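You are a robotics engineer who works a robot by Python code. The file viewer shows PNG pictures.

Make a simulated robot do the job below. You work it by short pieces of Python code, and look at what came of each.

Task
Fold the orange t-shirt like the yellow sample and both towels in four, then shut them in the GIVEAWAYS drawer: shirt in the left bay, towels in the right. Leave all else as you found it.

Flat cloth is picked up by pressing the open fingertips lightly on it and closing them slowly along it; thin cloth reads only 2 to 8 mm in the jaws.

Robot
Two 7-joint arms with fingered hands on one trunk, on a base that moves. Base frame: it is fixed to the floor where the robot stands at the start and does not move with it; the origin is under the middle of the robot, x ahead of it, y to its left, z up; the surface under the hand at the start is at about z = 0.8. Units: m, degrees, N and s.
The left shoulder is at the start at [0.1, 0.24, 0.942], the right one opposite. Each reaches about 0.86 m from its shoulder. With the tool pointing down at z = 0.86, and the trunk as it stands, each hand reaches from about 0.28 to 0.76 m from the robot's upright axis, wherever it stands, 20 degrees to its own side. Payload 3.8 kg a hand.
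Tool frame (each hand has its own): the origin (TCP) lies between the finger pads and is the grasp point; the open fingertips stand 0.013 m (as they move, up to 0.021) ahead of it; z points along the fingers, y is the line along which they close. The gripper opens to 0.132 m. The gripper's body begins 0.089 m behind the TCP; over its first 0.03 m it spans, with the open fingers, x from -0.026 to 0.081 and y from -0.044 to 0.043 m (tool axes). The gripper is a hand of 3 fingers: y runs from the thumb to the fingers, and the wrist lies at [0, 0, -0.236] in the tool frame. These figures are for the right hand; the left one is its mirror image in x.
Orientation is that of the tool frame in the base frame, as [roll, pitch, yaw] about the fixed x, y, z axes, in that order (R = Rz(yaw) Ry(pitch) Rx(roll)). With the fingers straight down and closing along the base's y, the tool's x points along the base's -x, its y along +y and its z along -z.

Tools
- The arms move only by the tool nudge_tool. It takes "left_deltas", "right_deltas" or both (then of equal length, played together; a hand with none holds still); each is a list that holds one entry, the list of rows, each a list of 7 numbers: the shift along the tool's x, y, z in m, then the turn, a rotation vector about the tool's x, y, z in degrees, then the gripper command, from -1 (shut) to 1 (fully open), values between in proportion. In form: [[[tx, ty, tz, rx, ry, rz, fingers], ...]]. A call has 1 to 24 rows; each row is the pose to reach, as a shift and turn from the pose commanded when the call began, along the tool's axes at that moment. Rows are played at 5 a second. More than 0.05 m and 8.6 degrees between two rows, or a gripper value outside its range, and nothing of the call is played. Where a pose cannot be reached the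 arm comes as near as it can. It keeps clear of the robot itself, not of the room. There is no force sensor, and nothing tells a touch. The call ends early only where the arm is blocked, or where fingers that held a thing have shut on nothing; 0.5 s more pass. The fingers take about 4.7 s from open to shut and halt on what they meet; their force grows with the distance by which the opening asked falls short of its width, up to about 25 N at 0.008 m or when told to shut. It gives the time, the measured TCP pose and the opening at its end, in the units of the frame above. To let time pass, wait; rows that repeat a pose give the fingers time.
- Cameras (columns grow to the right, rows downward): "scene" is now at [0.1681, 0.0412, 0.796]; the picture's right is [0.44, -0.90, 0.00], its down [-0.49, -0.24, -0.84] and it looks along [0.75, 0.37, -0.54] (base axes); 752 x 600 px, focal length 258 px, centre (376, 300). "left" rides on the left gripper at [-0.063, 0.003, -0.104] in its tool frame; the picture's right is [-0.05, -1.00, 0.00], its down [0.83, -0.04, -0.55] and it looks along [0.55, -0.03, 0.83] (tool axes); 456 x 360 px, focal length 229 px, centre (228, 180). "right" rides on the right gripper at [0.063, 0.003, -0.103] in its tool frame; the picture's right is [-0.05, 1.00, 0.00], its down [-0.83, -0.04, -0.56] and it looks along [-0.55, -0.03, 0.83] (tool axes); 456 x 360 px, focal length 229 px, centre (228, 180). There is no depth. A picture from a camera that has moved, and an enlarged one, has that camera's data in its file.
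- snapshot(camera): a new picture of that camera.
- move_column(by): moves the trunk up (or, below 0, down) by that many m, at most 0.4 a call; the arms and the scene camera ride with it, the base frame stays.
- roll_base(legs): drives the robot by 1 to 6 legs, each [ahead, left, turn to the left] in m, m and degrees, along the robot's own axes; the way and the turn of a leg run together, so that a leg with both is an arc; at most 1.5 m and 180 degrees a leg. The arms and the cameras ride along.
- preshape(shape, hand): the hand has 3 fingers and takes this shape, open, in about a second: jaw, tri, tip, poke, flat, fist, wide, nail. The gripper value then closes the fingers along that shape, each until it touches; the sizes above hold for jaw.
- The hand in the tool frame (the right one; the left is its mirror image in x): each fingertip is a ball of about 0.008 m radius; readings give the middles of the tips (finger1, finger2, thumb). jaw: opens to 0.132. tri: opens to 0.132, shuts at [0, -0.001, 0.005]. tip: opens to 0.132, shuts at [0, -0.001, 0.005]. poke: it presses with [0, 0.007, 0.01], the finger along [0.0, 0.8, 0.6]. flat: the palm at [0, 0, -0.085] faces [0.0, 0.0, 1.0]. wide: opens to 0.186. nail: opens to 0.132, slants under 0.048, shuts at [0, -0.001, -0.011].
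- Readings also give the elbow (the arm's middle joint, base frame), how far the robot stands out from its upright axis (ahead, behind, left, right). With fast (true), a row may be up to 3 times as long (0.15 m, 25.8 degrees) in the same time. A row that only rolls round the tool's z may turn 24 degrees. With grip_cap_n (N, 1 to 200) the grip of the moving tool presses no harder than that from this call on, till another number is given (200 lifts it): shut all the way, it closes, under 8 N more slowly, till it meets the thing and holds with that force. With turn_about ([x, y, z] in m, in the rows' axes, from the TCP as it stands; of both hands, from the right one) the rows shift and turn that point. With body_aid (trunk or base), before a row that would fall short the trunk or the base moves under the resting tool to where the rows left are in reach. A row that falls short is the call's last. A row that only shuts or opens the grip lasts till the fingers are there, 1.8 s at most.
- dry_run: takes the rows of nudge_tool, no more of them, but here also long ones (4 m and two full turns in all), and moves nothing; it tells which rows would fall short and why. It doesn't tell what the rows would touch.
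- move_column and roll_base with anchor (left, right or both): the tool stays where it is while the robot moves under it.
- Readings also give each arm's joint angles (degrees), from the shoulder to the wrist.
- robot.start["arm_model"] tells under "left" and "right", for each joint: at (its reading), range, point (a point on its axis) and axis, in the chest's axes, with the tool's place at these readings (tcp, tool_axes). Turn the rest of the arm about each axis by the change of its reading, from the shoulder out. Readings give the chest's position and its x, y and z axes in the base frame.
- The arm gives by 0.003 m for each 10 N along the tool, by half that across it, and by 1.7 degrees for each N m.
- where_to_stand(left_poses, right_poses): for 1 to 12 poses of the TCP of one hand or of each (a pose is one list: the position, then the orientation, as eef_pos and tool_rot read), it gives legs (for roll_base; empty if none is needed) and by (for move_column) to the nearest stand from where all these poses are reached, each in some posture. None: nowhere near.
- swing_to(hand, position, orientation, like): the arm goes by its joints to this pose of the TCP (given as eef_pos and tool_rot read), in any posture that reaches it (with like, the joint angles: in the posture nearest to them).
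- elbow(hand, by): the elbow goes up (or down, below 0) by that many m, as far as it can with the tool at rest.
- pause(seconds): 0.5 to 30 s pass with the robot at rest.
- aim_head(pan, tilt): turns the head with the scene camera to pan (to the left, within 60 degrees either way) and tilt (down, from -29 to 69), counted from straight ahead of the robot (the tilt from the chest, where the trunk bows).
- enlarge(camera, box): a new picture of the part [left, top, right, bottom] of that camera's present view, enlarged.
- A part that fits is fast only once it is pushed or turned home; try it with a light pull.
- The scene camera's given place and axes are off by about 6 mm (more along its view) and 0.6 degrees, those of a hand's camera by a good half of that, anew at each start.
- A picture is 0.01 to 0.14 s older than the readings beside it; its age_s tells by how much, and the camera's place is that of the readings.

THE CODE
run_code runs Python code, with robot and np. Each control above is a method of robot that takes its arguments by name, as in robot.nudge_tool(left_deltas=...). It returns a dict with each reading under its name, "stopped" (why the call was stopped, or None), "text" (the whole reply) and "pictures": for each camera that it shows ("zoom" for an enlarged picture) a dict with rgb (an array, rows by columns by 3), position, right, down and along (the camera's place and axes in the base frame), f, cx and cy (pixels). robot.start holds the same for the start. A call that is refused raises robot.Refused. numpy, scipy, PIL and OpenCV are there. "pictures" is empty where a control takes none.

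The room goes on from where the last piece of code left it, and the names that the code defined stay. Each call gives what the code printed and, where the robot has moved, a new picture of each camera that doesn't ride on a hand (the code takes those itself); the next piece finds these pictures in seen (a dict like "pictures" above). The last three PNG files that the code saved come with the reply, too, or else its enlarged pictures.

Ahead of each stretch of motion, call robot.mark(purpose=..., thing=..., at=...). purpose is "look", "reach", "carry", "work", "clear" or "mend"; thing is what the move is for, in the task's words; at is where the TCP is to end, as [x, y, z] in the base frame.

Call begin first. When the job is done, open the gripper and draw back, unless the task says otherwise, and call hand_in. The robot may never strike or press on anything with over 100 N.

Request:
begin()

```text
The code runs in /workdir/runs/start0.
t: 0.0
left_eef_pos: [0.3305, 0.2953, 0.8116]
left_tool_rot: [179.9, -0.2, -179.8]
left_opening: 0.1318
left_shape: jaw
left_fingertips: [[-0.0123, 0.0743, 0.0048], [0.0116, 0.0746, 0.0057], [0.0002, -0.0755, 0.0044]]
left_joint angles: [60.9, 124.7, -12.6, 141.8, -60.1, 75.7, -36.1]
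left_elbow: [0.1381, 0.515, 1.1081]
right_eef_pos: [0.5031, 0.0458, 0.8694]
right_tool_rot: [-179.7, -0.3, 179.5]
right_opening: 0.1318
right_shape: jaw
right_fingertips: [[0.0111, 0.0742, 0.0047], [-0.0119, 0.0744, 0.0051], [-0.0004, -0.0745, 0.0041]]
right_joint angles: [140.9, 36.8, -77.1, 83.3, 107.6, -96.3, -11.0]
right_elbow: [0.4181, -0.2362, 1.0662]
trunk travel left (down, up): [-0.25, 0.231]
robot x, y, heading: [0.0028, 0.0009, -0.1]
stands out: [0.55, 0.3, 0.59, 0.31]
chest position: [0.0636, 0.0002, 0.9555]
chest axes: [[0.816, 0.0, -0.578], [0.0, 1.0, 0.0], [0.578, 0.0, 0.816]]
head pan, tilt: [26.0, 33.0]
at 0 s; pictures: scene
```

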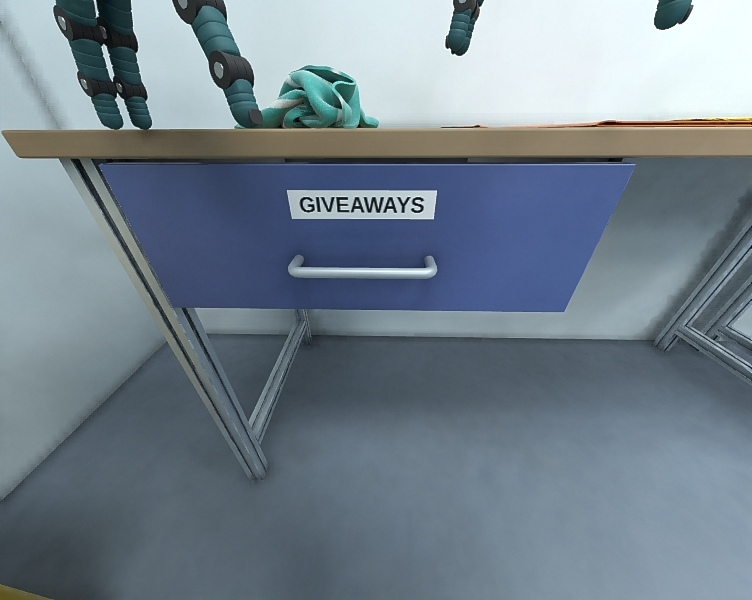

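```python
import pprint
s=robot.start
for k,v in s.items():
    if k not in('pictures','text'): print(k, v)
from PIL import Image
def save(p,name):
    Image.fromarray(np.asarray(p['rgb']).astype(np.uint8)).save(name)
for c in ['left','right']:
    r=robot.snapshot(camera=c)
    p=r['pictures'][c]
    save(p,c+'.png')
    print({k:v for k,v in p.items() if k!='rgb'})
print({k:v for k,v in s['pictures']['scene'].items() if k!='rgb'})
```

```text
stopped None
t 0.0
left_eef_pos [0.3305, 0.2953, 0.8116]
left_tool_rot [179.9, -0.2, -179.8]
left_opening 0.1318
left_shape jaw
left_fingertips [[-0.0123, 0.0743, 0.0048], [0.0116, 0.0746, 0.0057], [0.0002, -0.0755, 0.0044]]
left_joint angles [60.9, 124.7, -12.6, 141.8, -60.1, 75.7, -36.1]
left_elbow [0.1381, 0.515, 1.1081]
right_eef_pos [0.5031, 0.0458, 0.8694]
right_tool_rot [-179.7, -0.3, 179.5]
right_opening 0.1318
right_shape jaw
right_fingertips [[0.0111, 0.0742, 0.0047], [-0.0119, 0.0744, 0.0051], [-0.0004, -0.0745, 0.0041]]
right_joint angles [140.9, 36.8, -77.1, 83.3, 107.6, -96.3, -11.0]
right_elbow [0.4181, -0.2362, 1.0662]
trunk travel left (down, up) [-0.25, 0.231]
robot x, y, heading [0.0028, 0.0009, -0.1]
stands out [0.55, 0.3, 0.59, 0.31]
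chest position [0.0636, 0.0002, 0.9555]
chest axes [[0.816, 0.0, -0.578], [0.0, 1.0, 0.0], [0.578, 0.0, 0.816]]
head pan, tilt [26.0, 33.0]
arm_model {'left': {'at': [60.92, 124.65, -12.55, 141.75, -60.07, 75.69, -36.08], 'range': [[-66.0, 170.0], [-23.0, 147.0], [-147.0, 147.0], [2.0, 144.0], [-164.0, 164.0], [-115.0, 115.0], [-172.0, 172.0]], 'point': [[0.02, 0.1739, 0.0], [0.0378, 0.2398, 0.01], [0.0125, 0.3238, 0.0508], [-0.0273, 0.515, 0.1677], [0.0413, 0.4528, 0.2045], [0.1652, 0.2948, 0.23], [0.1968, 0.2949, 0.185]], 'axis': [[0.0, -0.9553, -0.2955], [0.486, -0.2583, 0.8349], [0.2623, -0.8682, -0.4212], [0.7081, 0.4697, -0.5272], [-0.6118, 0.7809, -0.126], [0.6588, 0.5912, 0.4653], [-0.5755, -0.0024, 0.8178]], 'slides': [False, False, False, False, False, False, False], 'tcp': [0.3012, 0.2953, 0.0367], 'tool_axes': [[-0.8178, -0.0029, -0.5755], [-0.0038, 1.0, 0.0003], [0.5755, 0.0024, -0.8178]]}, 'right': {'at': [140.91, 36.79, -77.07, 83.27, 107.61, -96.26, -10.96], 'range': [[-66.0, 170.0], [-23.0, 147.0], [-147.0, 147.0], [2.0, 144.0], [-164.0, 164.0], [-115.0, 115.0], [-172.0, 172.0]], 'point': [[0.02, -0.1739, 0.0], [0.0329, -0.2322, 0.0346], [0.0903, -0.2423, 0.1118], [0.2253, -0.2365, 0.2949], [0.2523, -0.1502, 0.3369], [0.273, 0.0471, 0.3771], [0.3045, 0.0468, 0.3321]], 'axis': [[0.0, -0.9553, 0.2955], [0.7762, -0.1863, -0.6023], [0.5939, -0.1045, 0.7977], [-0.8039, -0.037, 0.5937], [0.1019, 0.9748, 0.1987], [0.8018, -0.1987, 0.5636], [0.5742, -0.0049, -0.8187]], 'slides': [False, False, False, False, False, False, False], 'tcp': [0.4087, 0.0459, 0.1836], 'tool_axes': [[-0.8186, 0.0087, -0.5742], [0.01, 1.0, 0.001], [0.5742, -0.0049, -0.8187]]}}
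{'position': array([0.3938, 0.2987, 0.9151]), 'right': array([ 0.0524, -0.9986, -0.0027]), 'down': array([-0.8287, -0.0449,  0.5579]), 'along': array([-0.5573, -0.027 , -0.8299]), 'f': 229.0, 'cx': 228.0, 'cy': 180.0, 'age_s': 0.038}
{'position': array([0.4412, 0.0504, 0.9725]), 'right': array([ 0.0627,  0.9981, -0.0052]), 'down': array([ 0.8329, -0.0494,  0.5513]), 'along': array([ 0.5499, -0.0389, -0.8343]), 'f': 229.0, 'cx': 228.0, 'cy': 180.0, 'age_s': 0.041}
{'position': array([0.1681, 0.0412, 0.796 ]), 'right': array([ 0.4389, -0.8985,  0.    ]), 'down': array([-0.4888, -0.2388, -0.839 ]), 'along': array([ 0.7539,  0.3683, -0.5441]), 'f': 257.9, 'cx': 376.0, 'cy': 300.0, 'age_s': 0.033}
at 0 s; pictures: left.png, right.png
```

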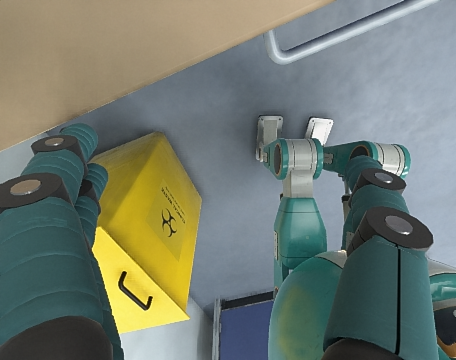

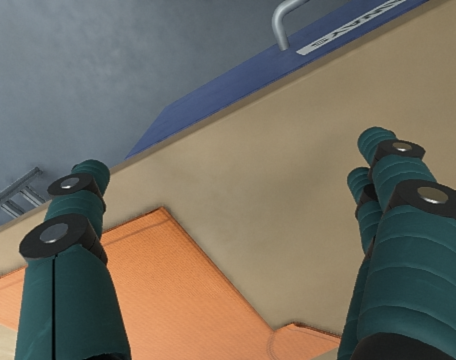

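```python
def show(r,keys=None):
    for k,v in r.items():
        if k in('pictures','text'): continue
        if keys is None or any(x in k for x in keys): print(k,v)
robot.mark(purpose="look",thing="table top with t-shirt and towels",at=[0.33,0.295,1.04])
r=robot.move_column(by=0.23)
show(r)
```

```text
stopped None
t 3.5
left_eef_pos [0.3315, 0.2953, 1.0396]
left_tool_rot [179.9, -0.4, -180.0]
left_opening 0.1318
left_shape jaw
left_fingertips [[-0.0123, 0.0743, 0.0048], [0.0116, 0.0746, 0.0057], [0.0002, -0.0755, 0.0044]]
left_joint angles [-17.1, 141.1, 23.6, 122.2, -51.0, 59.7, -52.0]
left_elbow [0.1089, 0.4411, 1.4119]
right_eef_pos [0.5046, 0.0465, 1.0964]
right_tool_rot [-179.9, -0.6, 179.6]
right_opening 0.1318
right_shape jaw
right_fingertips [[0.0111, 0.0742, 0.0047], [-0.0119, 0.0744, 0.0051], [-0.0004, -0.0745, 0.0041]]
right_joint angles [103.2, 17.4, -54.3, 57.5, 84.9, -108.9, -28.3]
right_elbow [0.3439, -0.1869, 1.2409]
trunk travel left (down, up) [-0.48, 0.001]
robot x, y, heading [0.003, 0.0009, -0.1]
stands out [0.56, 0.28, 0.52, 0.31]
chest position [-0.016, 0.0001, 1.1826]
chest axes [[0.9918, -0.0001, -0.1282], [0.0001, 1.0, -0.0002], [0.1282, 0.0002, 0.9918]]
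head pan, tilt [26.0, 33.0]
at 4 s; pictures: scene
```

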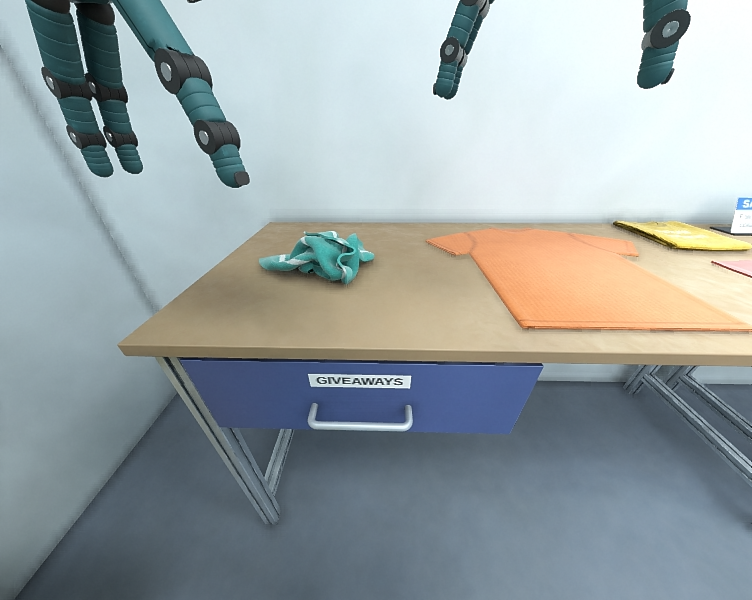

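```python
def cam(p): return {k:(np.round(v,4) if k!='rgb' else None) for k,v in p.items() if k!='rgb'}
S1=seen['scene']; print(cam(S1))
robot.mark(purpose="look",thing="yellow sample and second towel",at=[0.5046,0.0465,1.0964])
r=robot.aim_head(pan=-15,tilt=25)
print(cam(r['pictures']['scene']) if r['pictures'] else None)
```

```text
{'position': array([0.1936, 0.0414, 1.0588]), 'right': array([ 4.388e-01, -8.986e-01, -2.000e-04]), 'down': array([-0.4895, -0.2389, -0.8386]), 'along': array([ 0.7535,  0.3681, -0.5447]), 'f': np.float64(257.9), 'cx': np.float64(376.0), 'cy': np.float64(300.0), 'age_s': np.float64(0.031)}
None
at 5 s; pictures: scene
```

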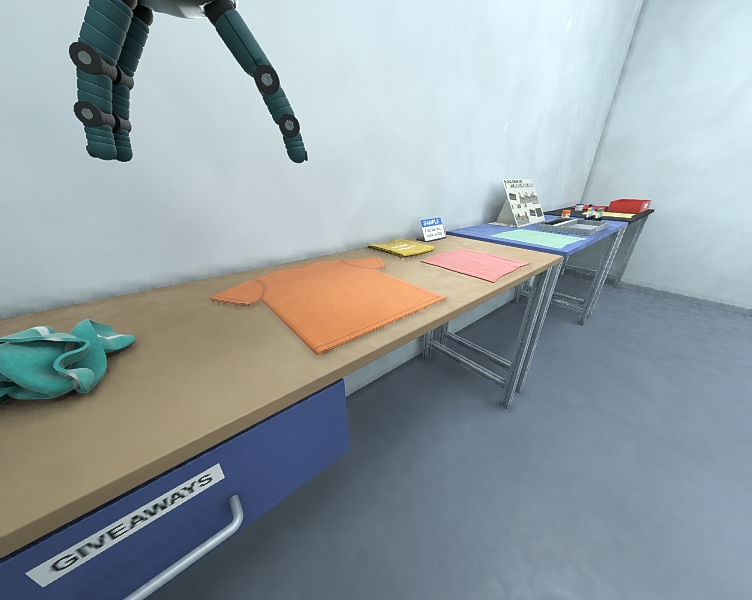

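```python
S2=seen['scene']; print(cam(S2))
r=robot.enlarge(camera='scene',box=[355,195,475,290]); save(r['pictures']['zoom'],'z1.png')
r=robot.enlarge(camera='scene',box=[410,220,540,310]); save(r['pictures']['zoom'],'z2.png')
r=robot.enlarge(camera='scene',box=[190,220,460,380]); save(r['pictures']['zoom'],'z3.png')
print(cam(r['pictures']['zoom']), r['pictures']['zoom']['rgb'].shape)
```

```text
{'position': array([ 0.2023, -0.0253,  1.0722]), 'right': array([-0.2593, -0.9658,  0.    ]), 'down': array([-0.409 ,  0.1098, -0.9059]), 'along': array([ 0.8749, -0.2349, -0.4235]), 'f': np.float64(257.9), 'cx': np.float64(376.0), 'cy': np.float64(300.0), 'age_s': np.float64(0.045)}
{'position': array([ 0.2023, -0.0253,  1.0722]), 'right': array([-0.2593, -0.9658,  0.    ]), 'down': array([-0.409 ,  0.1098, -0.9059]), 'along': array([ 0.8749, -0.2349, -0.4235]), 'f': np.float64(718.3), 'cx': np.float64(518.0), 'cy': np.float64(300.0), 'age_s': np.float64(0.045)} (600, 752, 3)
at 5 s; pictures: z1.png, z2.png, z3.png
```

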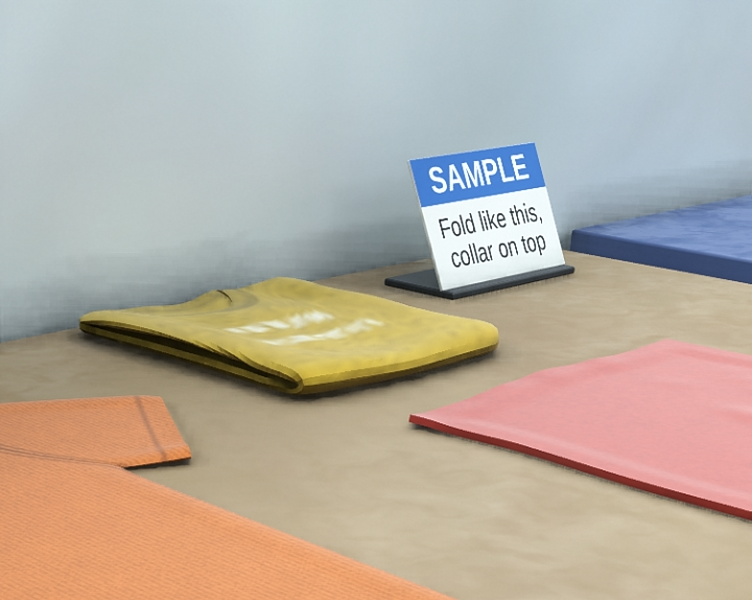

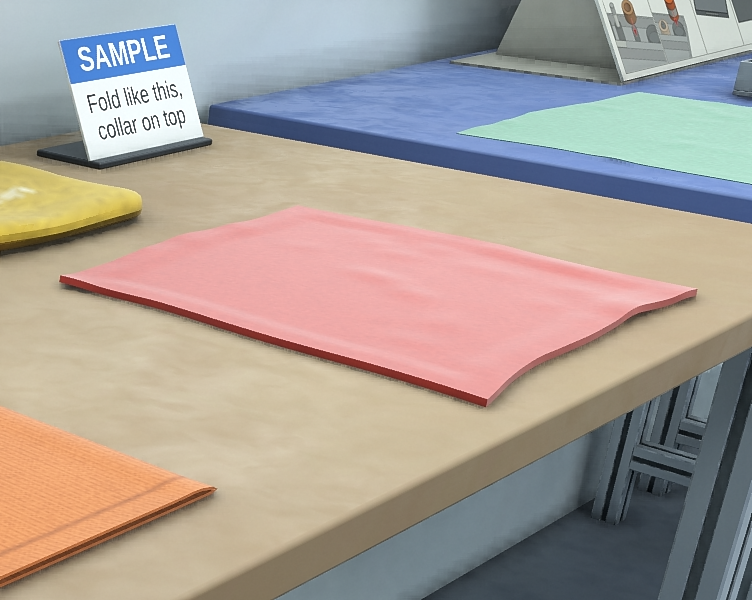

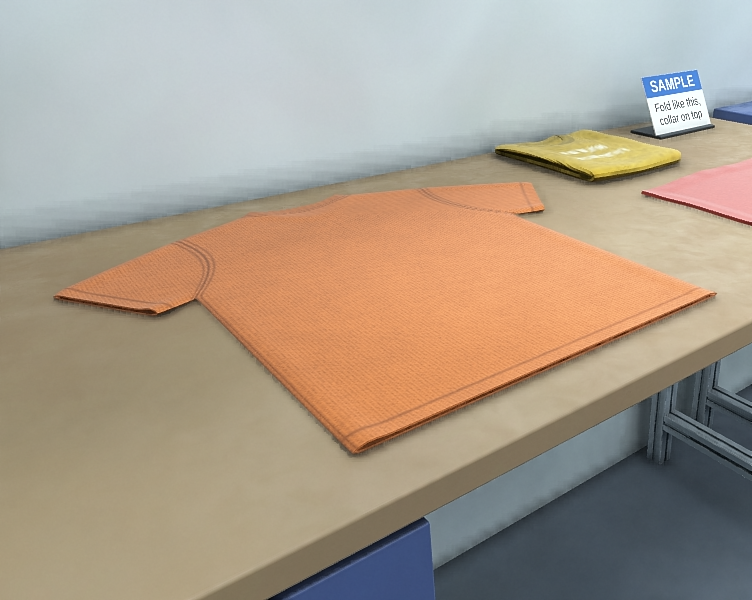

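```python
import cv2
from scipy.spatial.transform import Rotation as Rot
def ray(p,u,v):
    d=np.array(p['along'])+np.array(p['right'])*(u-p['cx'])/p['f']+np.array(p['down'])*(v-p['cy'])/p['f']
    return np.array(p['position']),d/np.linalg.norm(d)
def onz(p,u,v,z=0.8):
    o,d=ray(p,u,v); return o+d*(z-o[2])/d[2]
def proj(p,X):
    X=np.asarray(X,float)-np.array(p['position'])
    a=X@np.array(p['along'])
    return np.stack([p['cx']+p['f']*(X@np.array(p['right']))/a, p['cy']+p['f']*(X@np.array(p['down']))/a],-1)
def tri(*obs):
    A=np.zeros((3,3));b=np.zeros(3)
    for p,u,v in obs:
        o,d=ray(p,u,v);M=np.eye(3)-np.outer(d,d);A+=M;b+=M@o
    X=np.linalg.solve(A,b)
    return X,[np.round(proj(p,X)-[u,v],1) for p,u,v in obs]
S0=robot.start['pictures']['scene']
print(tri((S0,2,131),(S1,118,345)))
print('handle L',tri((S0,294,272),(S1,311,424)))
print('handle R',tri((S0,432,273),(S1,409,426)))
print('drawer TR',tri((S0,635,165),(S1,543,365),(S2,344,378)))
print('drawer BR',tri((S0,564,311),(S1,511,433),(S2,350,453)))
print('drawer BL',tri((S0,174,307),(S1,218,428)))
print('drawer TL',tri((S0,100,164),(S1,180,360)))
for n,p,uv in [('FL',S1,(118,345)),('F',S1,(751,355)),('BL',S1,(271,222)),('B',S1,(610,225)),('FR',S2,(564,256)),('F2',S2,(0,538)),('B2',S2,(0,319)),('BR',S2,(448,235))]:
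    print(n,onz(p,*uv))
```

```text
(array([0.27979182, 0.50527933, 0.79739699]), [array([0.9, 0.1]), array([-0.5,  0.2])])
handle L (array([0.36416254, 0.24152422, 0.66275682]), [array([-0.4,  0. ]), array([ 0.3, -0.1])])
handle R (array([0.42985596, 0.09835474, 0.66339621]), [array([0.4, 0.1]), array([-0.3, -0.1])])
drawer TR (array([ 0.54239416, -0.06276633,  0.76943164]), [array([-1.8, -0.6]), array([-0.5,  0.3]), array([ 1.1, -0.2])])
drawer BR (array([ 0.5342336 , -0.06273703,  0.59521398]), [array([ 0.8, -0.4]), array([-1.8,  2.2]), array([ 0.3, -2.6])])
drawer BL (array([0.31299576, 0.4331153 , 0.58781216]), [array([-0.8,  0.2]), array([ 0.6, -0.3])])
drawer TL (array([0.31360379, 0.43184485, 0.76871125]), [array([0.1, 0. ]), array([-0.1,  0. ])])
FL [0.27943366 0.50045192 0.8       ]
F [ 0.65380877 -0.312373    0.8       ]
BL [0.83652668 0.75842034 0.8       ]
B [ 1.30614213 -0.28338182  0.8       ]
FR [ 0.96710257 -0.99455558  0.8       ]
F2 [0.39151104 0.25014104 0.8       ]
B2 [0.88125126 0.63058006 0.8       ]
BR [ 1.46524167 -0.76751316  0.8       ]
at 5 s; pictures: none, as the robot has not moved
```

```python
TH=np.radians(24.7)
RT=np.array([[np.cos(TH),-np.sin(TH),0],[np.sin(TH),np.cos(TH),0],[0,0,1]])
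def T2B(p): return np.asarray(p,float)@RT.T
def B2T(p): return np.asarray(p,float)@RT
def ortho(p,xr,yr,z=0.8,res=0.001,grid=0.05,name=None,pts=None):
    xs=np.arange(xr[1],xr[0],-res); ys=np.arange(yr[1],yr[0],-res)
    Y,X=np.meshgrid(ys,xs)
    P=T2B(np.stack([X,Y,np.full_like(X,z)],-1))
    uv=proj(p,P).astype(np.float32)
    a=(P-np.array(p['position']))@np.array(p['along'])
    uv[a<=0]=-10
    im=cv2.remap(np.asarray(p['rgb']).astype(np.uint8),uv[...,0]-0.5,uv[...,1]-0.5,cv2.INTER_CUBIC)
    im=np.ascontiguousarray(im)
    if grid:
        ov=im.copy()
        for x in np.arange(np.ceil(xr[0]/grid)*grid,xr[1],grid):
            r_=int(round((xr[1]-x)/res)); cv2.line(ov,(0,r_),(im.shape[1],r_),(0,0,0),1)
        for y in np.arange(np.ceil(yr[0]/grid)*grid,yr[1],grid):
            c=int(round((yr[1]-y)/res)); cv2.line(ov,(c,0),(c,im.shape[0]),(0,0,0),1)
        im=cv2.addWeighted(ov,0.22,im,0.78,0)
        for x in np.arange(np.ceil(xr[0]/grid)*grid,xr[1],grid):
            r_=int(round((xr[1]-x)/res)); cv2.putText(im,'%.2f'%x,(2,r_-2),0,0.38,(0,0,255),1,cv2.LINE_AA)
        for y in np.arange(np.ceil(yr[0]/grid)*grid,yr[1],grid):
            c=int(round((yr[1]-y)/res)); cv2.putText(im,'%.2f'%y,(c-16,12),0,0.36,(0,0,255),1,cv2.LINE_AA)
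    if pts is not None:
        for q in pts:
            cv2.circle(im,(int(round((yr[1]-q[1])/res)),int(round((xr[1]-q[0])/res))),3,(255,0,255),-1)
    if name: Image.fromarray(im).save(name)
    return im
ortho(S1,(0.4,1.15),(-0.8,0.4),name='o1.png')
ortho(S2,(0.4,1.15),(-1.35,-0.1),name='o2.png');
```

```text
at 5 s; pictures: o1.png, o2.png
```

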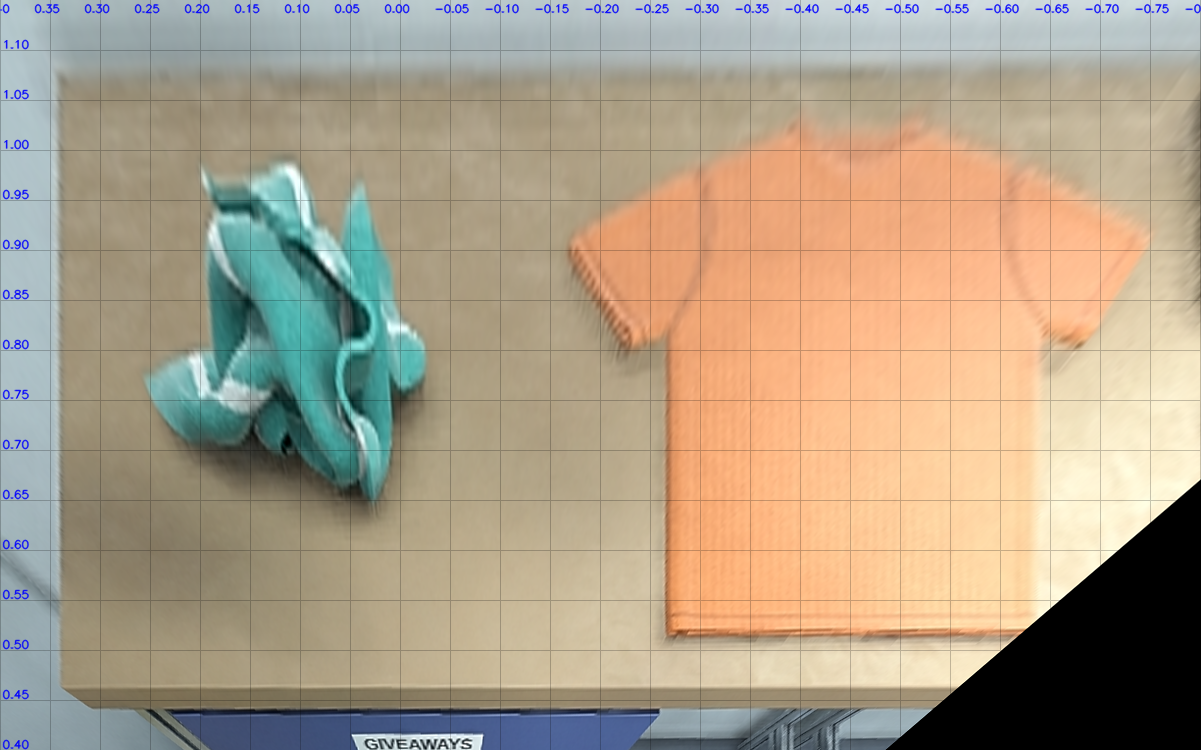

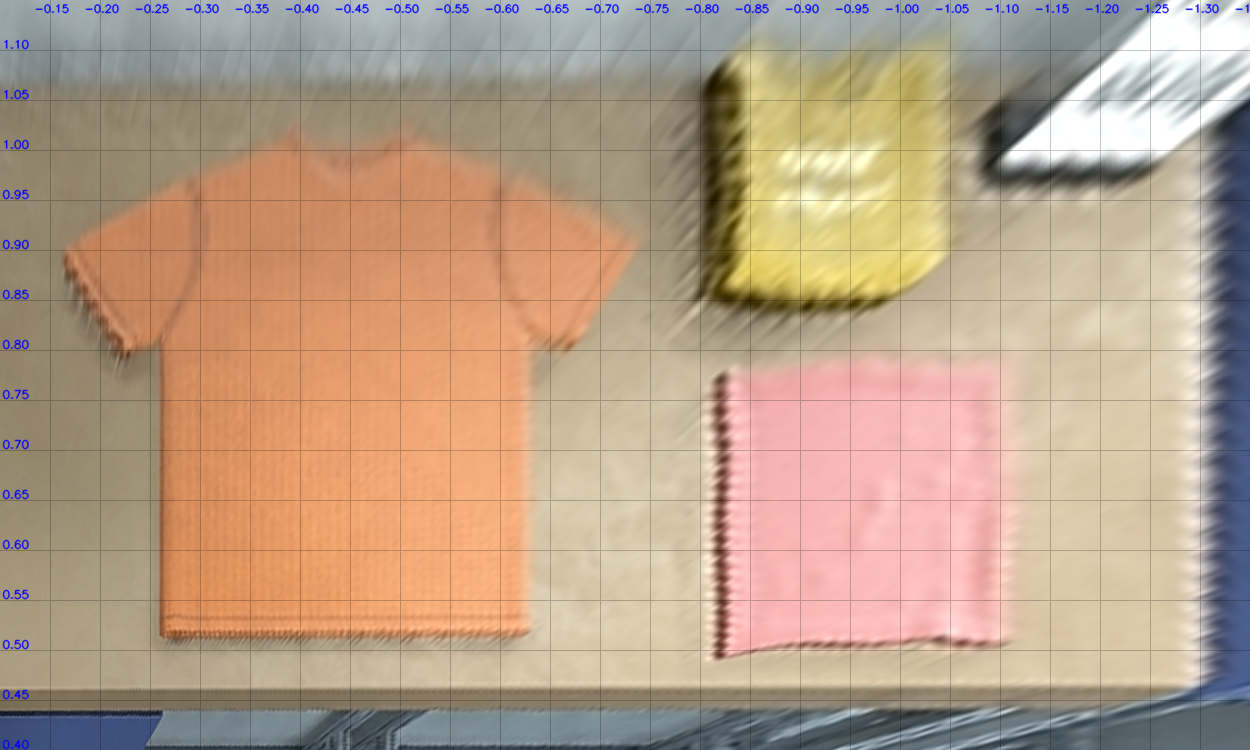

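```python
AM=robot.start['arm_model']
def fk(side,q,full=False):
    m=AM[side]; R=np.eye(3); t=np.zeros(3); pts=[];axs=[]
    for i in range(7):
        a=np.array(m['axis'][i]);a=a/np.linalg.norm(a);p=np.array(m['point'][i])
        pts.append(R@p+t);axs.append(R@a)
        Ri=Rot.from_rotvec(a*np.radians(q[i]-m['at'][i])).as_matrix()
        t=R@(p-Ri@p)+t; R=R@Ri
    P=R@np.array(m['tcp'])+t; A=R@np.array(m['tool_axes']).T
    return (P,A,np.array(pts),np.array(axs)) if full else (P,A)
last=robot.snapshot(camera='scene')
print(last.keys())
for side in ['left','right']:
    P,A=fk(side,r0q:= [[-17.1, 141.1, 23.6, 122.2, -51.0, 59.7, -52.0],[103.2, 17.4, -54.3, 57.5, 84.9, -108.9, -28.3]][side=='right'])
    C=np.array([[0.9918, -0.0001, -0.1282], [0.0001, 1.0, -0.0002], [0.1282, 0.0002, 0.9918]]).T
    print(C@P+[-0.016, 0.0001, 1.1826], Rot.from_matrix(C@A).as_euler('xyz',degrees=True))
    P,A,pts,axs=fk(side,[0]*7,True); print(np.round(P,3),np.round(A,2),np.round(pts,3),np.round(axs,2),sep='\n')
# sample
r=robot.enlarge(camera='scene',box=[362,222,442,272]); Z=r['pictures']['zoom']; save(Z,'z1.png')
r=robot.enlarge(camera='scene',box=[270,240,370,290]); Z2=r['pictures']['zoom']; save(Z2,'z2.png')
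```

```text
dict_keys(['stopped', 'text', 'taken', 'pictures'])
[0.33144169 0.29525921 1.0395532 ] [179.94210312  -0.41956575 179.98747006]
[ 0.02   0.243 -0.856]
[[ 0.  1.  0.]
 [ 1. -0.  0.]
 [ 0.  0. -1.]]
[[ 0.02   0.174  0.   ]
 [ 0.02   0.243  0.   ]
 [ 0.02   0.243 -0.097]
 [ 0.05   0.243 -0.322]
 [ 0.02   0.243 -0.418]
 [ 0.02   0.243 -0.62 ]
 [ 0.02   0.243 -0.675]]
[[ 0.   -0.96 -0.3 ]
 [ 1.   -0.    0.  ]
 [ 0.   -0.    1.  ]
 [-0.   -1.   -0.  ]
 [-0.   -0.    1.  ]
 [-0.   -1.   -0.  ]
 [-0.   -0.    1.  ]]
[0.50430145 0.04637647 1.09595958] [-179.88683724   -0.59342818  179.59529641]
[ 0.02  -0.243 -0.856]
[[-0.  1.  0.]
 [ 1. -0. -0.]
 [-0.  0. -1.]]
[[ 0.02  -0.174  0.   ]
 [ 0.02  -0.243 -0.   ]
 [ 0.02  -0.243 -0.097]
 [ 0.05  -0.243 -0.322]
 [ 0.02  -0.243 -0.418]
 [ 0.02  -0.243 -0.62 ]
 [ 0.02  -0.243 -0.675]]
[[ 0.   -0.96  0.3 ]
 [-1.   -0.   -0.  ]
 [ 0.   -0.   -1.  ]
 [ 0.   -1.    0.  ]
 [ 0.   -0.   -1.  ]
 [-0.   -1.    0.  ]
 [ 0.   -0.   -1.  ]]
at 5 s; pictures: z1.png, z2.png
```

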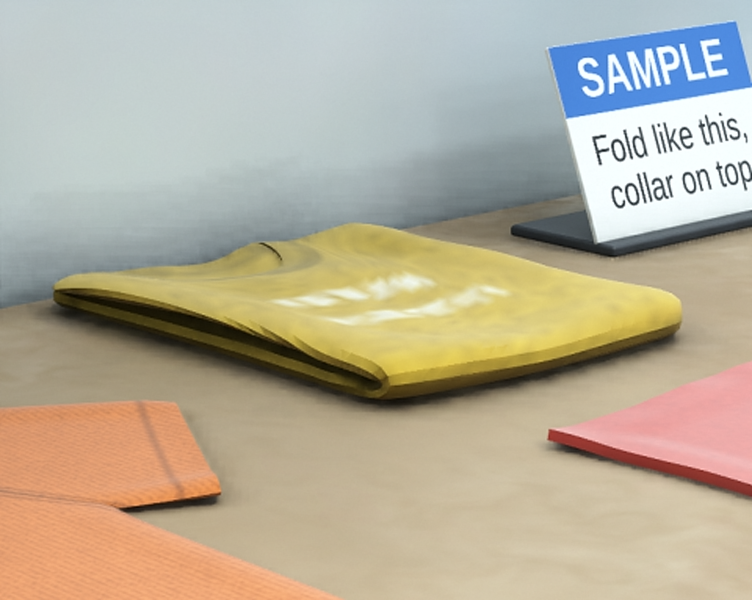

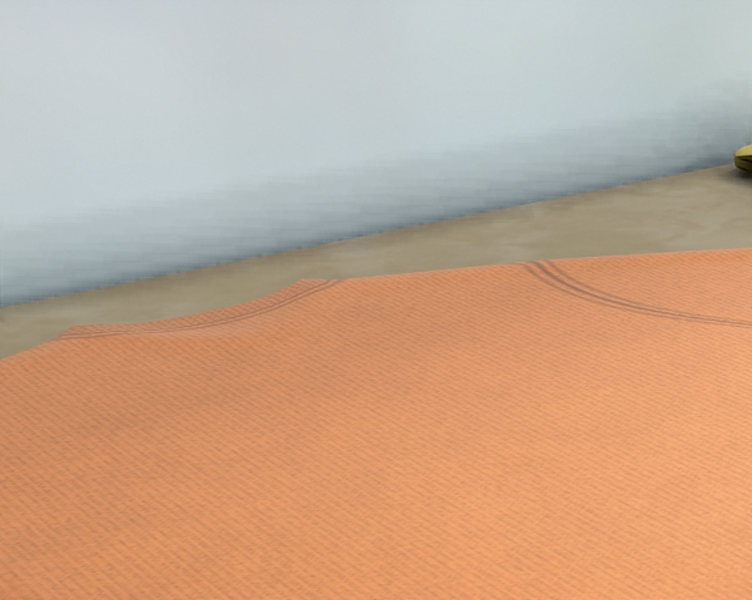

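```python
for n,uv,z in [('near-left',(385,395),0.803),('far-left',(55,302),0.803),('near-right',(680,332),0.803),('far-right top',(352,224),0.822),('far-left top',(58,278),0.822),('near-right top',(675,297),0.822)]:
    print(n,np.round(B2T(onz(Z,*uv,z)),3))
from scipy.optimize import least_squares
def ik(side,P,A,q0,wq=0.0005,qref=None,marg=4):
    rg=np.array(AM[side]['range']);lo=rg[:,0]+marg;hi=rg[:,1]-marg
    q0=np.clip(q0,lo+1e-3,hi-1e-3); qref=q0 if qref is None else np.array(qref)
    def f(q):
        p,a=fk(side,q)
        return np.r_[(p-P)*10,Rot.from_matrix(a@A.T).as_rotvec()*2,wq*np.radians(q-qref)*10]
    s=least_squares(f,q0,bounds=(lo,hi),x_scale=50,max_nfev=60)
    p,a=fk(side,s.x)
    return s.x,np.linalg.norm(p-P),np.degrees(np.linalg.norm(Rot.from_matrix(a@A.T).as_rotvec()))
def down(yaw,tilt=0,tdir=0):
    # tool y (thumb->fingers) points along heading yaw; fingers lean by tilt toward heading tdir
    y=np.array([np.cos(np.radians(yaw)),np.sin(np.radians(yaw)),0]);z=np.array([0,0,-1.]);A=np.stack([np.cross(y,z),y,z],1)
    d=np.array([np.cos(np.radians(tdir)),np.sin(np.radians(tdir)),0])
    return Rot.from_rotvec(np.cross(z,d)*np.radians(tilt)).as_matrix()@A
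def chest(h):
    k=(h-0.9555)/(1.1826-0.9555); pit=np.radians(35.3+(7.4-35.3)*k)
    return np.array([0.0636+(-0.016-0.0636)*k,0,h]),Rot.from_rotvec([0,pit,0]).as_matrix()
for h in [1.18,1.1,1.03,0.955]:
    c,C=chest(h); print('h',h)
    for x in [0.25,0.3,0.4,0.6,0.65,0.7,0.75]:
        q,e,a=ik('right',C.T@(np.array([x,-0.1,0.81])-c),C.T@down(90),[103,17,-54,57,85,-100,-28])
        print(x,np.round(q),round(e,3),round(a,1))
```

```text
near-left [ 0.848 -0.803  0.803]
far-left [ 1.059 -0.797  0.803]
near-right [ 0.837 -0.977  0.803]
far-right top [ 1.03  -0.961  0.822]
far-left top [ 1.032 -0.778  0.822]
near-right top [ 0.831 -0.963  0.822]
h 1.18
0.25 [ 58.  44. -73. 133.  59. -94.   8.] 0.0 0.0
0.3 [ 61.  44. -71. 125.  63. -91.   0.] 0.0 0.0
0.4 [ 66.  42. -68. 105.  69. -87. -15.] 0.0 0.0
0.6 [ 80.  19. -66.  37.  75. -81. -57.] 0.0 0.0
0.65 [ 85.   8. -62.  11.  74. -74. -72.] 0.014 4.4
0.7 [ 85.   9. -56.  11.  68. -68. -73.] 0.036 11.1
0.75 [ 85.  10. -57.  11.  68. -61. -73.] 0.06 17.5
h 1.1
0.25 [  68.   41.  -56.  140.   74. -111.   15.] 0.01 3.1
0.3 [  73.   47.  -59.  136.   74. -102.    9.] 0.0 0.0
0.4 [ 77.  47. -58. 117.  75. -99.  -9.] 0.0 0.0
0.6 [ 91.  33. -61.  62.  76. -92. -45.] 0.0 0.0
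0.65 [ 97.  22. -62.  34.  76. -88. -60.] 0.0 0.0
0.7 [102.  14. -58.  11.  72. -81. -73.] 0.015 5.1
0.75 [102.  14. -60.  11.  74. -74. -73.] 0.037 11.9
h 1.03
0.25 [  91.   42.  -53.  140.   96. -111.   27.] 0.022 7.3
0.3 [  87.   47.  -48.  140.   90. -111.   18.] 0.004 1.5
0.4 [  88.   50.  -48.  123.   85. -108.   -2.] 0.0 0.0
0.6 [ 101.   40.  -55.   73.   78. -101.  -38.] 0.0 0.0
0.65 [107.  34. -58.  53.  77. -98. -50.] 0.0 0.0
0.7 [116.  17. -58.  11.  74. -91. -72.] 0.003 1.0
0.75 [115.  18. -50.  11.  65. -85. -73.] 0.024 7.9
h 0.955
0.25 [ 114.   42.  -46.  140.  116. -111.   38.] 0.026 7.9
0.3 [ 110.   50.  -44.  140.  110. -111.   27.] 0.009 2.7
0.4 [ 108.   55.  -45.  127.   99. -111.    6.] 0.0 0.0
0.6 [ 114.   45.  -50.   79.   81. -111.  -33.] 0.0 0.0
0.65 [ 119.   40.  -53.   62.   78. -108.  -44.] 0.0 0.0
0.7 [ 127.   31.  -58.   35.   76. -103.  -60.] 0.0 0.0
0.75 [132.  22. -57.  11.  72. -94. -73.] 0.015 5.0
at 5 s; pictures: none, as the robot has not moved
```

```python
HC={}
for c in ['left','right']:
    p=robot.snapshot(camera=c)['pictures'][c]; HC[c]=p
    Image.fromarray(p['rgb']).resize((912,720),Image.LANCZOS).save(c+'.png'); print(cam(p))
```

```text
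{'position': array([0.3939, 0.2985, 1.1445]), 'right': array([ 0.0492, -0.9988, -0.0017]), 'down': array([-0.8281, -0.0417,  0.5591]), 'along': array([-0.5584, -0.0262, -0.8291]), 'f': np.float64(229.0), 'cx': np.float64(228.0), 'cy': np.float64(180.0), 'age_s': np.float64(0.016)}
{'position': array([0.4414, 0.0504, 1.2017]), 'right': array([ 0.0615,  0.9982, -0.0023]), 'down': array([ 0.8335, -0.05  ,  0.5503]), 'along': array([ 0.5491, -0.0358, -0.835 ]), 'f': np.float64(229.0), 'cx': np.float64(228.0), 'cy': np.float64(180.0), 'age_s': np.float64(0.019)}
at 5 s; pictures: left.png, right.png
```

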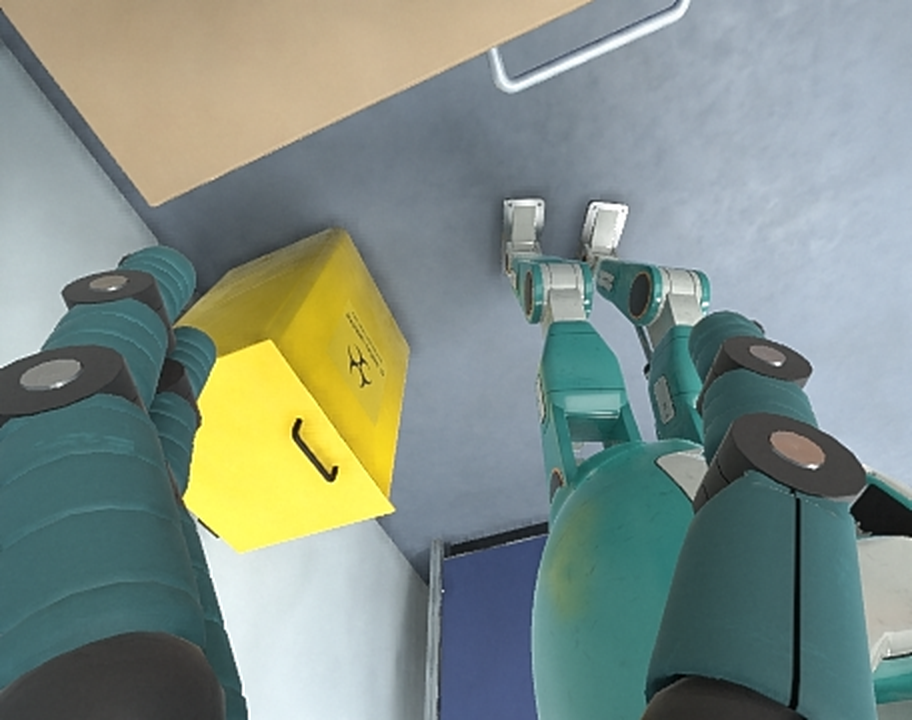

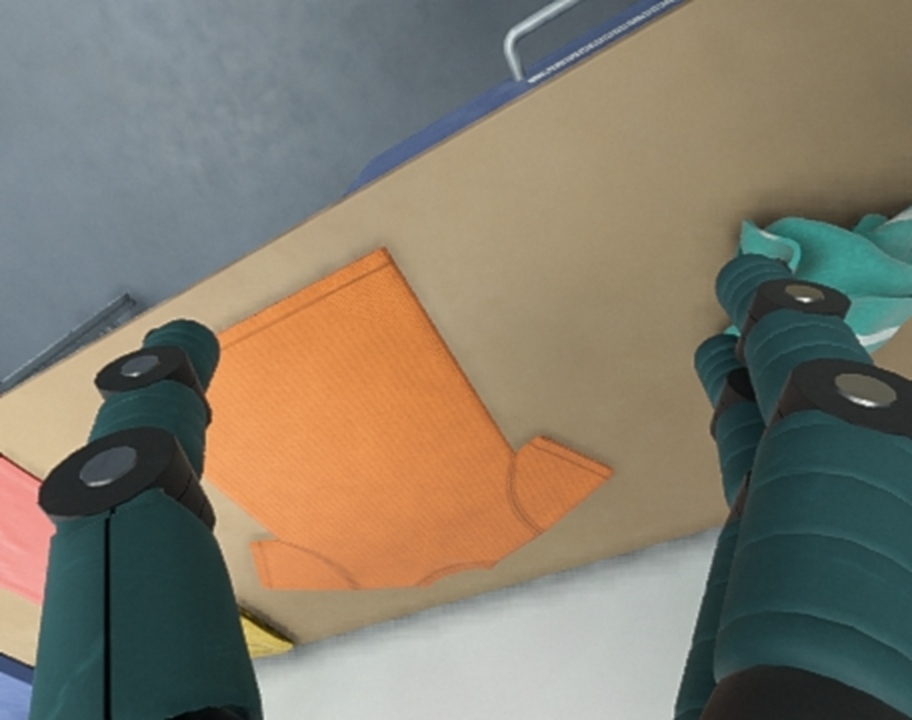

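```python
p=HC['left']
for n,uv,z in [('bin floor1',(343,228),0),('bin floor2',(410,352),0),('bin top',(393,510),0.45),('bin top',(275,340),0.45),('bin top',(393,510),0.55),('bin top',(275,340),0.55),('cab',(435,560),0),('cab',(548,522),0.0),('toe',(523,199),0.02),('toe',(607,203),0.02),('knee',(558,262),0.42),('knee',(680,268),0.42),('belly',(640,440),0.85),('belly',(640,440),0.95),('wall',(155,235),0),('wall',(428,585),0),('tablecorner',(152,206),0.8)]:
    X=onz(p,uv[0]/2,uv[1]/2,z); print(n,np.round(X,3),np.round(B2T(X),3))
p=HC['right']
for n,uv in [('hemL',(385,247)),('armpit',(514,455)),('cuff lo',(540,436)),('cuff hi',(612,470)),('neckL',(492,568)),('Rcuff lo',(251,543)),('Rcuff hi',(261,588)),('edge',(0,397)),('edge',(690,0))]:
    print(n,np.round(B2T(onz(p,uv[0]/2,uv[1]/2,0.803)),3))
print(B2T(tri((p,385/2,247/2),(S1,523,327),(S2,318,353))[0]),tri((p,385/2,247/2),(S1,523,327),(S2,318,353))[1])
```

```text
bin floor1 [0.01  0.567 0.   ] [0.246 0.511 0.   ]
bin floor2 [-0.355  0.401  0.   ] [-0.155  0.512  0.   ]
bin top [-0.506  0.403  0.45 ] [-0.291  0.578  0.45 ]
bin top [-0.047  0.6    0.45 ] [0.208 0.565 0.45 ]
bin top [-0.376  0.388  0.55 ] [-0.179  0.51   0.55 ]
bin top [0.016 0.557 0.55 ] [0.247 0.499 0.55 ]
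cab [-1.411  0.301  0.   ] [-1.156  0.863  0.   ]
cab [-1.131 -0.139  0.   ] [-1.085  0.346  0.   ]
toe [0.109 0.126 0.02 ] [0.151 0.069 0.02 ]
toe [ 0.109 -0.077  0.02 ] [ 0.067 -0.116  0.02 ]
knee [0.111 0.116 0.42 ] [0.149 0.058 0.42 ]
knee [ 0.111 -0.091  0.42 ] [ 0.063 -0.129  0.42 ]
belly [0.119 0.124 0.85 ] [0.16  0.063 0.85 ]
belly [0.212 0.183 0.95 ] [0.269 0.078 0.95 ]
wall [-0.032  1.047  0.   ] [0.409 0.965 0.   ]
wall [-1.605  0.328  0.   ] [-1.321  0.969  0.   ]
tablecorner [0.288 0.519 0.8  ] [0.479 0.351 0.8  ]
hemL [ 0.516 -0.263  0.803]
armpit [ 0.807 -0.267  0.803]
cuff lo [ 0.793 -0.227  0.803]
cuff hi [ 0.888 -0.171  0.803]
neckL [ 1.005 -0.392  0.803]
Rcuff lo [ 0.79  -0.667  0.803]
Rcuff hi [ 0.884 -0.732  0.803]
edge [ 0.459 -0.731  0.803]
edge [0.468 0.018 0.803]
[ 0.51522307 -0.26372282  0.8028441 ] [array([-0.9, -0.2]), array([-1.9, -0.2]), array([ 0.7, -0.4])]
at 5 s; pictures: none, as the robot has not moved
```

```python
def segd(a,b,c,d):
    t=np.linspace(0,1,12)[:,None]; P=a+(b-a)*t; Q=c+(d-c)*t
    return np.linalg.norm(P[:,None]-Q[None],axis=2).min()
def stance_eval(st,poses,verbose=False,seeds=None):
    x,y,hd,h=st; c,C=chest(h); Rb=Rot.from_euler('z',hd,degrees=True).as_matrix()
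    cw=np.array([x,y,0])+Rb@c; Cw=Rb@C
    qs=dict(seeds or {'left':[70,45,60,100,-70,-90,0],'right':[70,45,-60,100,70,-90,0]}); worst=0; out=[]
    for pr in poses:
        sk={}
        for side,(P,A) in pr.items():
            q,e,a=ik(side,Cw.T@(np.array(P)-cw),Cw.T@A,qs[side]); qs[side]=q
            p,_,pts,_=fk(side,q,True); sk[side]=[cw+Cw@v for v in (pts[1],pts[3],pts[5],p)]
            worst=max(worst,e+a*0.004)
            if verbose: print(side,np.round(P,2),np.round(q),round(e,3),round(a,1),'elbow',np.round(sk[side][1],2))
        if len(sk)==2:
            L,R_=sk['left'],sk['right']
            dm=min(segd(L[i],L[i+1],R_[j],R_[j+1]) for i in (1,2) for j in (1,2)); out.append(round(dm,2))
    return round(worst,3),out
def sidefold(sgn,ylf,yrt):
    cy=-0.447; ps=[]
    for (os,oh,z) in [(0.25,0.16,0.81),(0.09,0.09,0.92),(-0.06,0.02,0.83)]:
        far=[0.875,cy+sgn*os,z]; near=[0.54,cy+sgn*oh,min(z,0.87)]
        ps.append({'left':(far if sgn>0 else near,down(ylf)),'right':(near if sgn>0 else far,down(yrt))})
    return ps
for st in [(0.24,-0.45,0,1.18),(0.24,-0.45,0,1.1),(0.22,-0.40,-20,1.18),(0.22,-0.35,-25,1.18),(0.22,-0.45,-15,1.18)]:
    print(st,stance_eval(st,sidefold(1,-90,90),True))
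```

```text
left [ 0.88 -0.2   0.81] [105.  -9. 143.  87. -52. -49. 168.] 0.047 36.3 elbow [ 0.56 -0.35  1.17]
right [ 0.54 -0.29  0.81] [ 78.  -0. -76.  82.  66. -90.   6.] 0.0 0.0 elbow [ 0.55 -0.59  1.06]
left [ 0.88 -0.36  0.92] [119. -19. 143.  94. -51. -60. 168.] 0.069 48.6 elbow [ 0.52 -0.42  1.22]
right [ 0.54 -0.36  0.87] [ 79.  13. -71. 102.  71. -97.  11.] 0.0 0.0 elbow [ 0.57 -0.65  1.08]
left [ 0.88 -0.51  0.83] [ 83. -19. 143.  19. -15.  10. 168.] 0.1 51.3 elbow [ 0.52 -0.36  1.05]
right [ 0.54 -0.43  0.83] [ 72.  24. -74. 112.  67. -93.   9.] 0.0 0.0 elbow [ 0.56 -0.73  1.06]
(0.24, -0.45, 0, 1.18) (np.float64(0.306), [np.float64(0.1), np.float64(0.08), np.float64(0.05)])
left [ 0.88 -0.2   0.81] [127.  -4. 143.  99. -62. -55. 168.] 0.049 34.6 elbow [ 0.58 -0.36  1.16]
right [ 0.54 -0.29  0.81] [  91.    2.  -67.   93.   69. -101.   14.] 0.0 0.0 elbow [ 0.58 -0.58  1.  ]
left [ 0.88 -0.36  0.92] [141. -18. 143. 107. -59. -65. 168.] 0.074 48.6 elbow [ 0.52 -0.44  1.2 ]
right [ 0.54 -0.36  0.87] [  91.   13.  -60.  109.   77. -109.   19.] 0.0 0.0 elbow [ 0.6  -0.63  1.02]
left [ 0.88 -0.51  0.83] [124. -19. 143.  83. -49. -66. 168.] 0.098 59.7 elbow [ 0.55 -0.42  1.12]
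right [ 0.54 -0.43  0.83] [  83.   24.  -62.  121.   74. -107.   17.] 0.0 0.0 elbow [ 0.6  -0.71  0.99]
(0.24, -0.45, 0, 1.1) (np.float64(0.336), [np.float64(0.11), np.float64(0.07), np.float64(0.05)])
left [ 0.88 -0.2   0.81] [104.   6. 143.  98. -54. -53. 168.] 0.044 32.1 elbow [ 0.61 -0.35  1.19]
right [ 0.54 -0.29  0.81] [ 81. -10. -77.  74.  67. -88. -11.] 0.0 0.0 elbow [ 0.46 -0.57  1.07]
left [ 0.88 -0.36  0.92] [119.  -7. 143. 107. -52. -59. 168.] 0.064 45.0 elbow [ 0.54 -0.43  1.25]
right [ 0.54 -0.36  0.87] [ 82.   3. -72.  92.  71. -95.  -8.] 0.0 0.0 elbow [ 0.47 -0.65  1.09]
left [ 0.88 -0.51  0.83] [ 93.   3. 140.  11.  57.  72. 115.] 0.011 3.5 elbow [ 0.6  -0.35  1.13]
right [ 0.54 -0.43  0.83] [ 76.  14. -75.  99.  68. -91. -12.] 0.0 0.0 elbow [ 0.45 -0.71  1.07]
(0.22, -0.4, -20, 1.18) (np.float64(0.244), [np.float64(0.14), np.float64(0.11), np.float64(0.12)])
left [ 0.88 -0.2   0.81] [  56.    9.   48.   66.  -24. -107.  -98.] 0.0 0.0 elbow [ 0.58 -0.22  0.98]
right [ 0.54 -0.29  0.81] [ 79.  -6. -77.  80.  66. -90. -14.] 0.0 0.0 elbow [ 0.44 -0.57  1.06]
left [ 0.88 -0.36  0.92] [  76.   -0.   50.   57.  -38. -111.  -86.] 0.0 0.0 elbow [ 0.59 -0.32  1.07]
right [ 0.54 -0.36  0.87] [ 81.   7. -71.  96.  71. -96. -14.] 0.0 0.0 elbow [ 0.44 -0.64  1.08]
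left [ 0.88 -0.51  0.83] [ 85.   4.  40.  11. -25. -79. -58.] 0.013 4.3 elbow [ 0.61 -0.32  1.13]
right [ 0.54 -0.43  0.83] [ 75.  17. -74. 101.  68. -92. -19.] 0.0 0.0 elbow [ 0.42 -0.7   1.07]
(0.22, -0.35, -25, 1.18) (np.float64(0.03), [np.float64(0.08), np.float64(0.06), np.float64(0.14)])
left [ 0.88 -0.2   0.81] [103.   6. 143.  94. -56. -51. 168.] 0.043 31.7 elbow [ 0.6  -0.37  1.19]
right [ 0.54 -0.29  0.81] [ 82. -15. -75.  65.  66. -88. -10.] 0.0 0.0 elbow [ 0.46 -0.58  1.07]
left [ 0.88 -0.36  0.92] [119.  -7. 143. 105. -54. -58. 168.] 0.061 43.3 elbow [ 0.54 -0.45  1.25]
right [ 0.54 -0.36  0.87] [ 83.  -1. -71.  87.  70. -96.  -4.] 0.0 0.0 elbow [ 0.49 -0.65  1.09]
left [ 0.88 -0.51  0.83] [103. -19. 143.  81. -30. -44. 168.] 0.065 52.9 elbow [ 0.52 -0.47  1.14]
right [ 0.54 -0.43  0.83] [ 76.  10. -74.  96.  67. -93.  -6.] 0.0 0.0 elbow [ 0.48 -0.72  1.06]
(0.22, -0.45, -15, 1.18) (np.float64(0.276), [np.float64(0.14), np.float64(0.11), np.float64(0.05)])
at 5 s; pictures: none, as the robot has not moved
```

```python
SEED={'left':[66,42,-68,105,-111,87,-15],'right':[66,42,-68,105,69,-87,-15]}
for st in [(0.24,-0.45,0,1.1),(0.22,-0.38,-20,1.18),(0.22,-0.42,-20,1.18),(0.22,-0.42,-25,1.18),(0.22,-0.45,-15,1.12),(0.24,-0.42,-30,1.18)]:
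    print(st,stance_eval(st,sidefold(1,90,90),True,SEED))
```

```text
left [ 0.88 -0.2   0.81] [  88.   44.  -59.   53. -102.   90.  -64.] 0.0 0.0 elbow [ 0.59 -0.09  1.05]
right [ 0.54 -0.29  0.81] [  90.    2.  -66.   93.   69. -102.   14.] 0.0 0.0 elbow [ 0.58 -0.58  1.  ]
left [ 0.88 -0.36  0.92] [ 104.   29.  -59.   45. -101.   99.  -53.] 0.0 0.0 elbow [ 0.62 -0.2   1.11]
right [ 0.54 -0.36  0.87] [  91.   13.  -59.  109.   77. -110.   19.] 0.0 0.0 elbow [ 0.6  -0.63  1.01]
left [ 0.88 -0.51  0.83] [109.   0. -77.  11. -88.  82. -57.] 0.011 3.6 elbow [ 0.59 -0.36  1.09]
right [ 0.54 -0.43  0.83] [  82.   24.  -61.  121.   74. -108.   17.] 0.0 0.0 elbow [ 0.6  -0.71  0.98]
(0.24, -0.45, 0, 1.1) (np.float64(0.025), [np.float64(0.2), np.float64(0.17), np.float64(0.08)])
left [ 0.88 -0.2   0.81] [  64.   56.  -59.   59. -100.   79.  -55.] 0.0 0.0 elbow [ 0.62 -0.05  1.11]
right [ 0.54 -0.29  0.81] [ 79.  -7. -77.  78.  66. -89. -10.] 0.0 0.0 elbow [ 0.46 -0.57  1.06]
left [ 0.88 -0.36  0.92] [  82.   42.  -60.   53. -100.   91.  -44.] 0.0 0.0 elbow [ 0.65 -0.16  1.15]
right [ 0.54 -0.36  0.87] [ 81.   6. -72.  95.  71. -95.  -8.] 0.0 0.0 elbow [ 0.47 -0.65  1.09]
left [ 0.88 -0.51  0.83] [ 88.  10. -77.  11. -89.  73. -52.] 0.015 4.9 elbow [ 0.6  -0.33  1.13]
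right [ 0.54 -0.43  0.83] [ 75.  17. -74. 102.  68. -92. -13.] 0.0 0.0 elbow [ 0.45 -0.71  1.07]
(0.22, -0.38, -20, 1.18) (np.float64(0.035), [np.float64(0.25), np.float64(0.22), np.float64(0.13)])
left [ 0.88 -0.2   0.81] [ 62.  59. -58.  59. -98.  79. -59.] 0.0 0.0 elbow [ 0.61 -0.07  1.11]
right [ 0.54 -0.29  0.81] [ 80. -15. -75.  69.  65. -89. -12.] 0.0 0.0 elbow [ 0.45 -0.57  1.06]
left [ 0.88 -0.36  0.92] [ 79.  48. -59.  58. -99.  92. -45.] 0.0 0.0 elbow [ 0.65 -0.17  1.15]
right [ 0.54 -0.36  0.87] [ 81.  -1. -70.  88.  69. -97.  -9.] 0.0 0.0 elbow [ 0.47 -0.65  1.08]
left [ 0.88 -0.51  0.83] [ 87.  13. -77.  11. -89.  76. -55.] 0.006 2.1 elbow [ 0.6  -0.36  1.13]
right [ 0.54 -0.43  0.83] [ 75.  10. -73.  97.  66. -94. -12.] 0.0 0.0 elbow [ 0.45 -0.71  1.06]
(0.22, -0.42, -20, 1.18) (np.float64(0.015), [np.float64(0.23), np.float64(0.22), np.float64(0.11)])
left [ 0.88 -0.2   0.81] [ 56.  68. -56.  67. -96.  76. -56.] 0.0 0.0 elbow [ 0.62 -0.06  1.12]
right [ 0.54 -0.29  0.81] [ 82. -19. -77.  65.  66. -88. -16.] 0.0 0.0 elbow [ 0.43 -0.57  1.07]
left [ 0.88 -0.36  0.92] [ 74.  56. -58.  67. -97.  91. -40.] 0.0 0.0 elbow [ 0.66 -0.15  1.15]
right [ 0.54 -0.36  0.87] [ 84.  -5. -71.  85.  70. -95. -12.] 0.0 0.0 elbow [ 0.45 -0.64  1.09]
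left [ 0.88 -0.51  0.83] [  82.   24.  -63.   26. -103.   81.  -48.] 0.0 0.0 elbow [ 0.64 -0.33  1.12]
right [ 0.54 -0.43  0.83] [ 78.   6. -75.  93.  68. -92. -15.] 0.0 0.0 elbow [ 0.44 -0.71  1.07]
(0.22, -0.42, -25, 1.18) (np.float64(0.0), [np.float64(0.25), np.float64(0.24), np.float64(0.15)])
left [ 0.88 -0.2   0.81] [ 72.  64. -55.  65. -98.  86. -60.] 0.0 0.0 elbow [ 0.6  -0.07  1.07]
right [ 0.54 -0.29  0.81] [ 92. -12. -69.  74.  67. -96.  -4.] 0.0 0.0 elbow [ 0.49 -0.58  1.03]
left [ 0.88 -0.36  0.92] [ 90.  51. -56.  63. -98.  99. -45.] 0.0 0.0 elbow [ 0.65 -0.17  1.12]
right [ 0.54 -0.36  0.87] [  92.    0.  -63.   92.   73. -105.    1.] 0.0 0.0 elbow [ 0.52 -0.65  1.04]
left [ 0.88 -0.51  0.83] [  95.   22.  -62.   32. -104.   88.  -47.] 0.0 0.0 elbow [ 0.64 -0.33  1.08]
right [ 0.54 -0.43  0.83] [  85.   11.  -66.  104.   70. -103.   -1.] 0.0 0.0 elbow [ 0.51 -0.72  1.01]
(0.22, -0.45, -15, 1.12) (np.float64(0.0), [np.float64(0.22), np.float64(0.21), np.float64(0.14)])
left [ 0.88 -0.2   0.81] [ 48.  79. -57.  79. -91.  71. -50.] 0.0 0.0 elbow [ 0.64 -0.04  1.15]
right [ 0.54 -0.29  0.81] [ 98. -19. -90.  70.  85. -73. -11.] 0.004 1.2 elbow [ 0.46 -0.57  1.13]
left [ 0.88 -0.36  0.92] [ 69.  68. -58.  81. -94.  89. -33.] 0.0 0.0 elbow [ 0.69 -0.12  1.16]
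right [ 0.54 -0.36  0.87] [102.  -5. -86.  87.  88. -77.  -8.] 0.0 0.0 elbow [ 0.47 -0.64  1.17]
left [ 0.88 -0.51  0.83] [  75.   40.  -65.   54. -100.   82.  -32.] 0.0 0.0 elbow [ 0.69 -0.27  1.11]
right [ 0.54 -0.43  0.83] [ 96.   5. -91.  94.  83. -73. -10.] 0.0 0.0 elbow [ 0.46 -0.7   1.16]
(0.24, -0.42, -30, 1.18) (np.float64(0.008), [np.float64(0.28), np.float64(0.27), np.float64(0.22)])
at 5 s; pictures: none, as the robot has not moved
```

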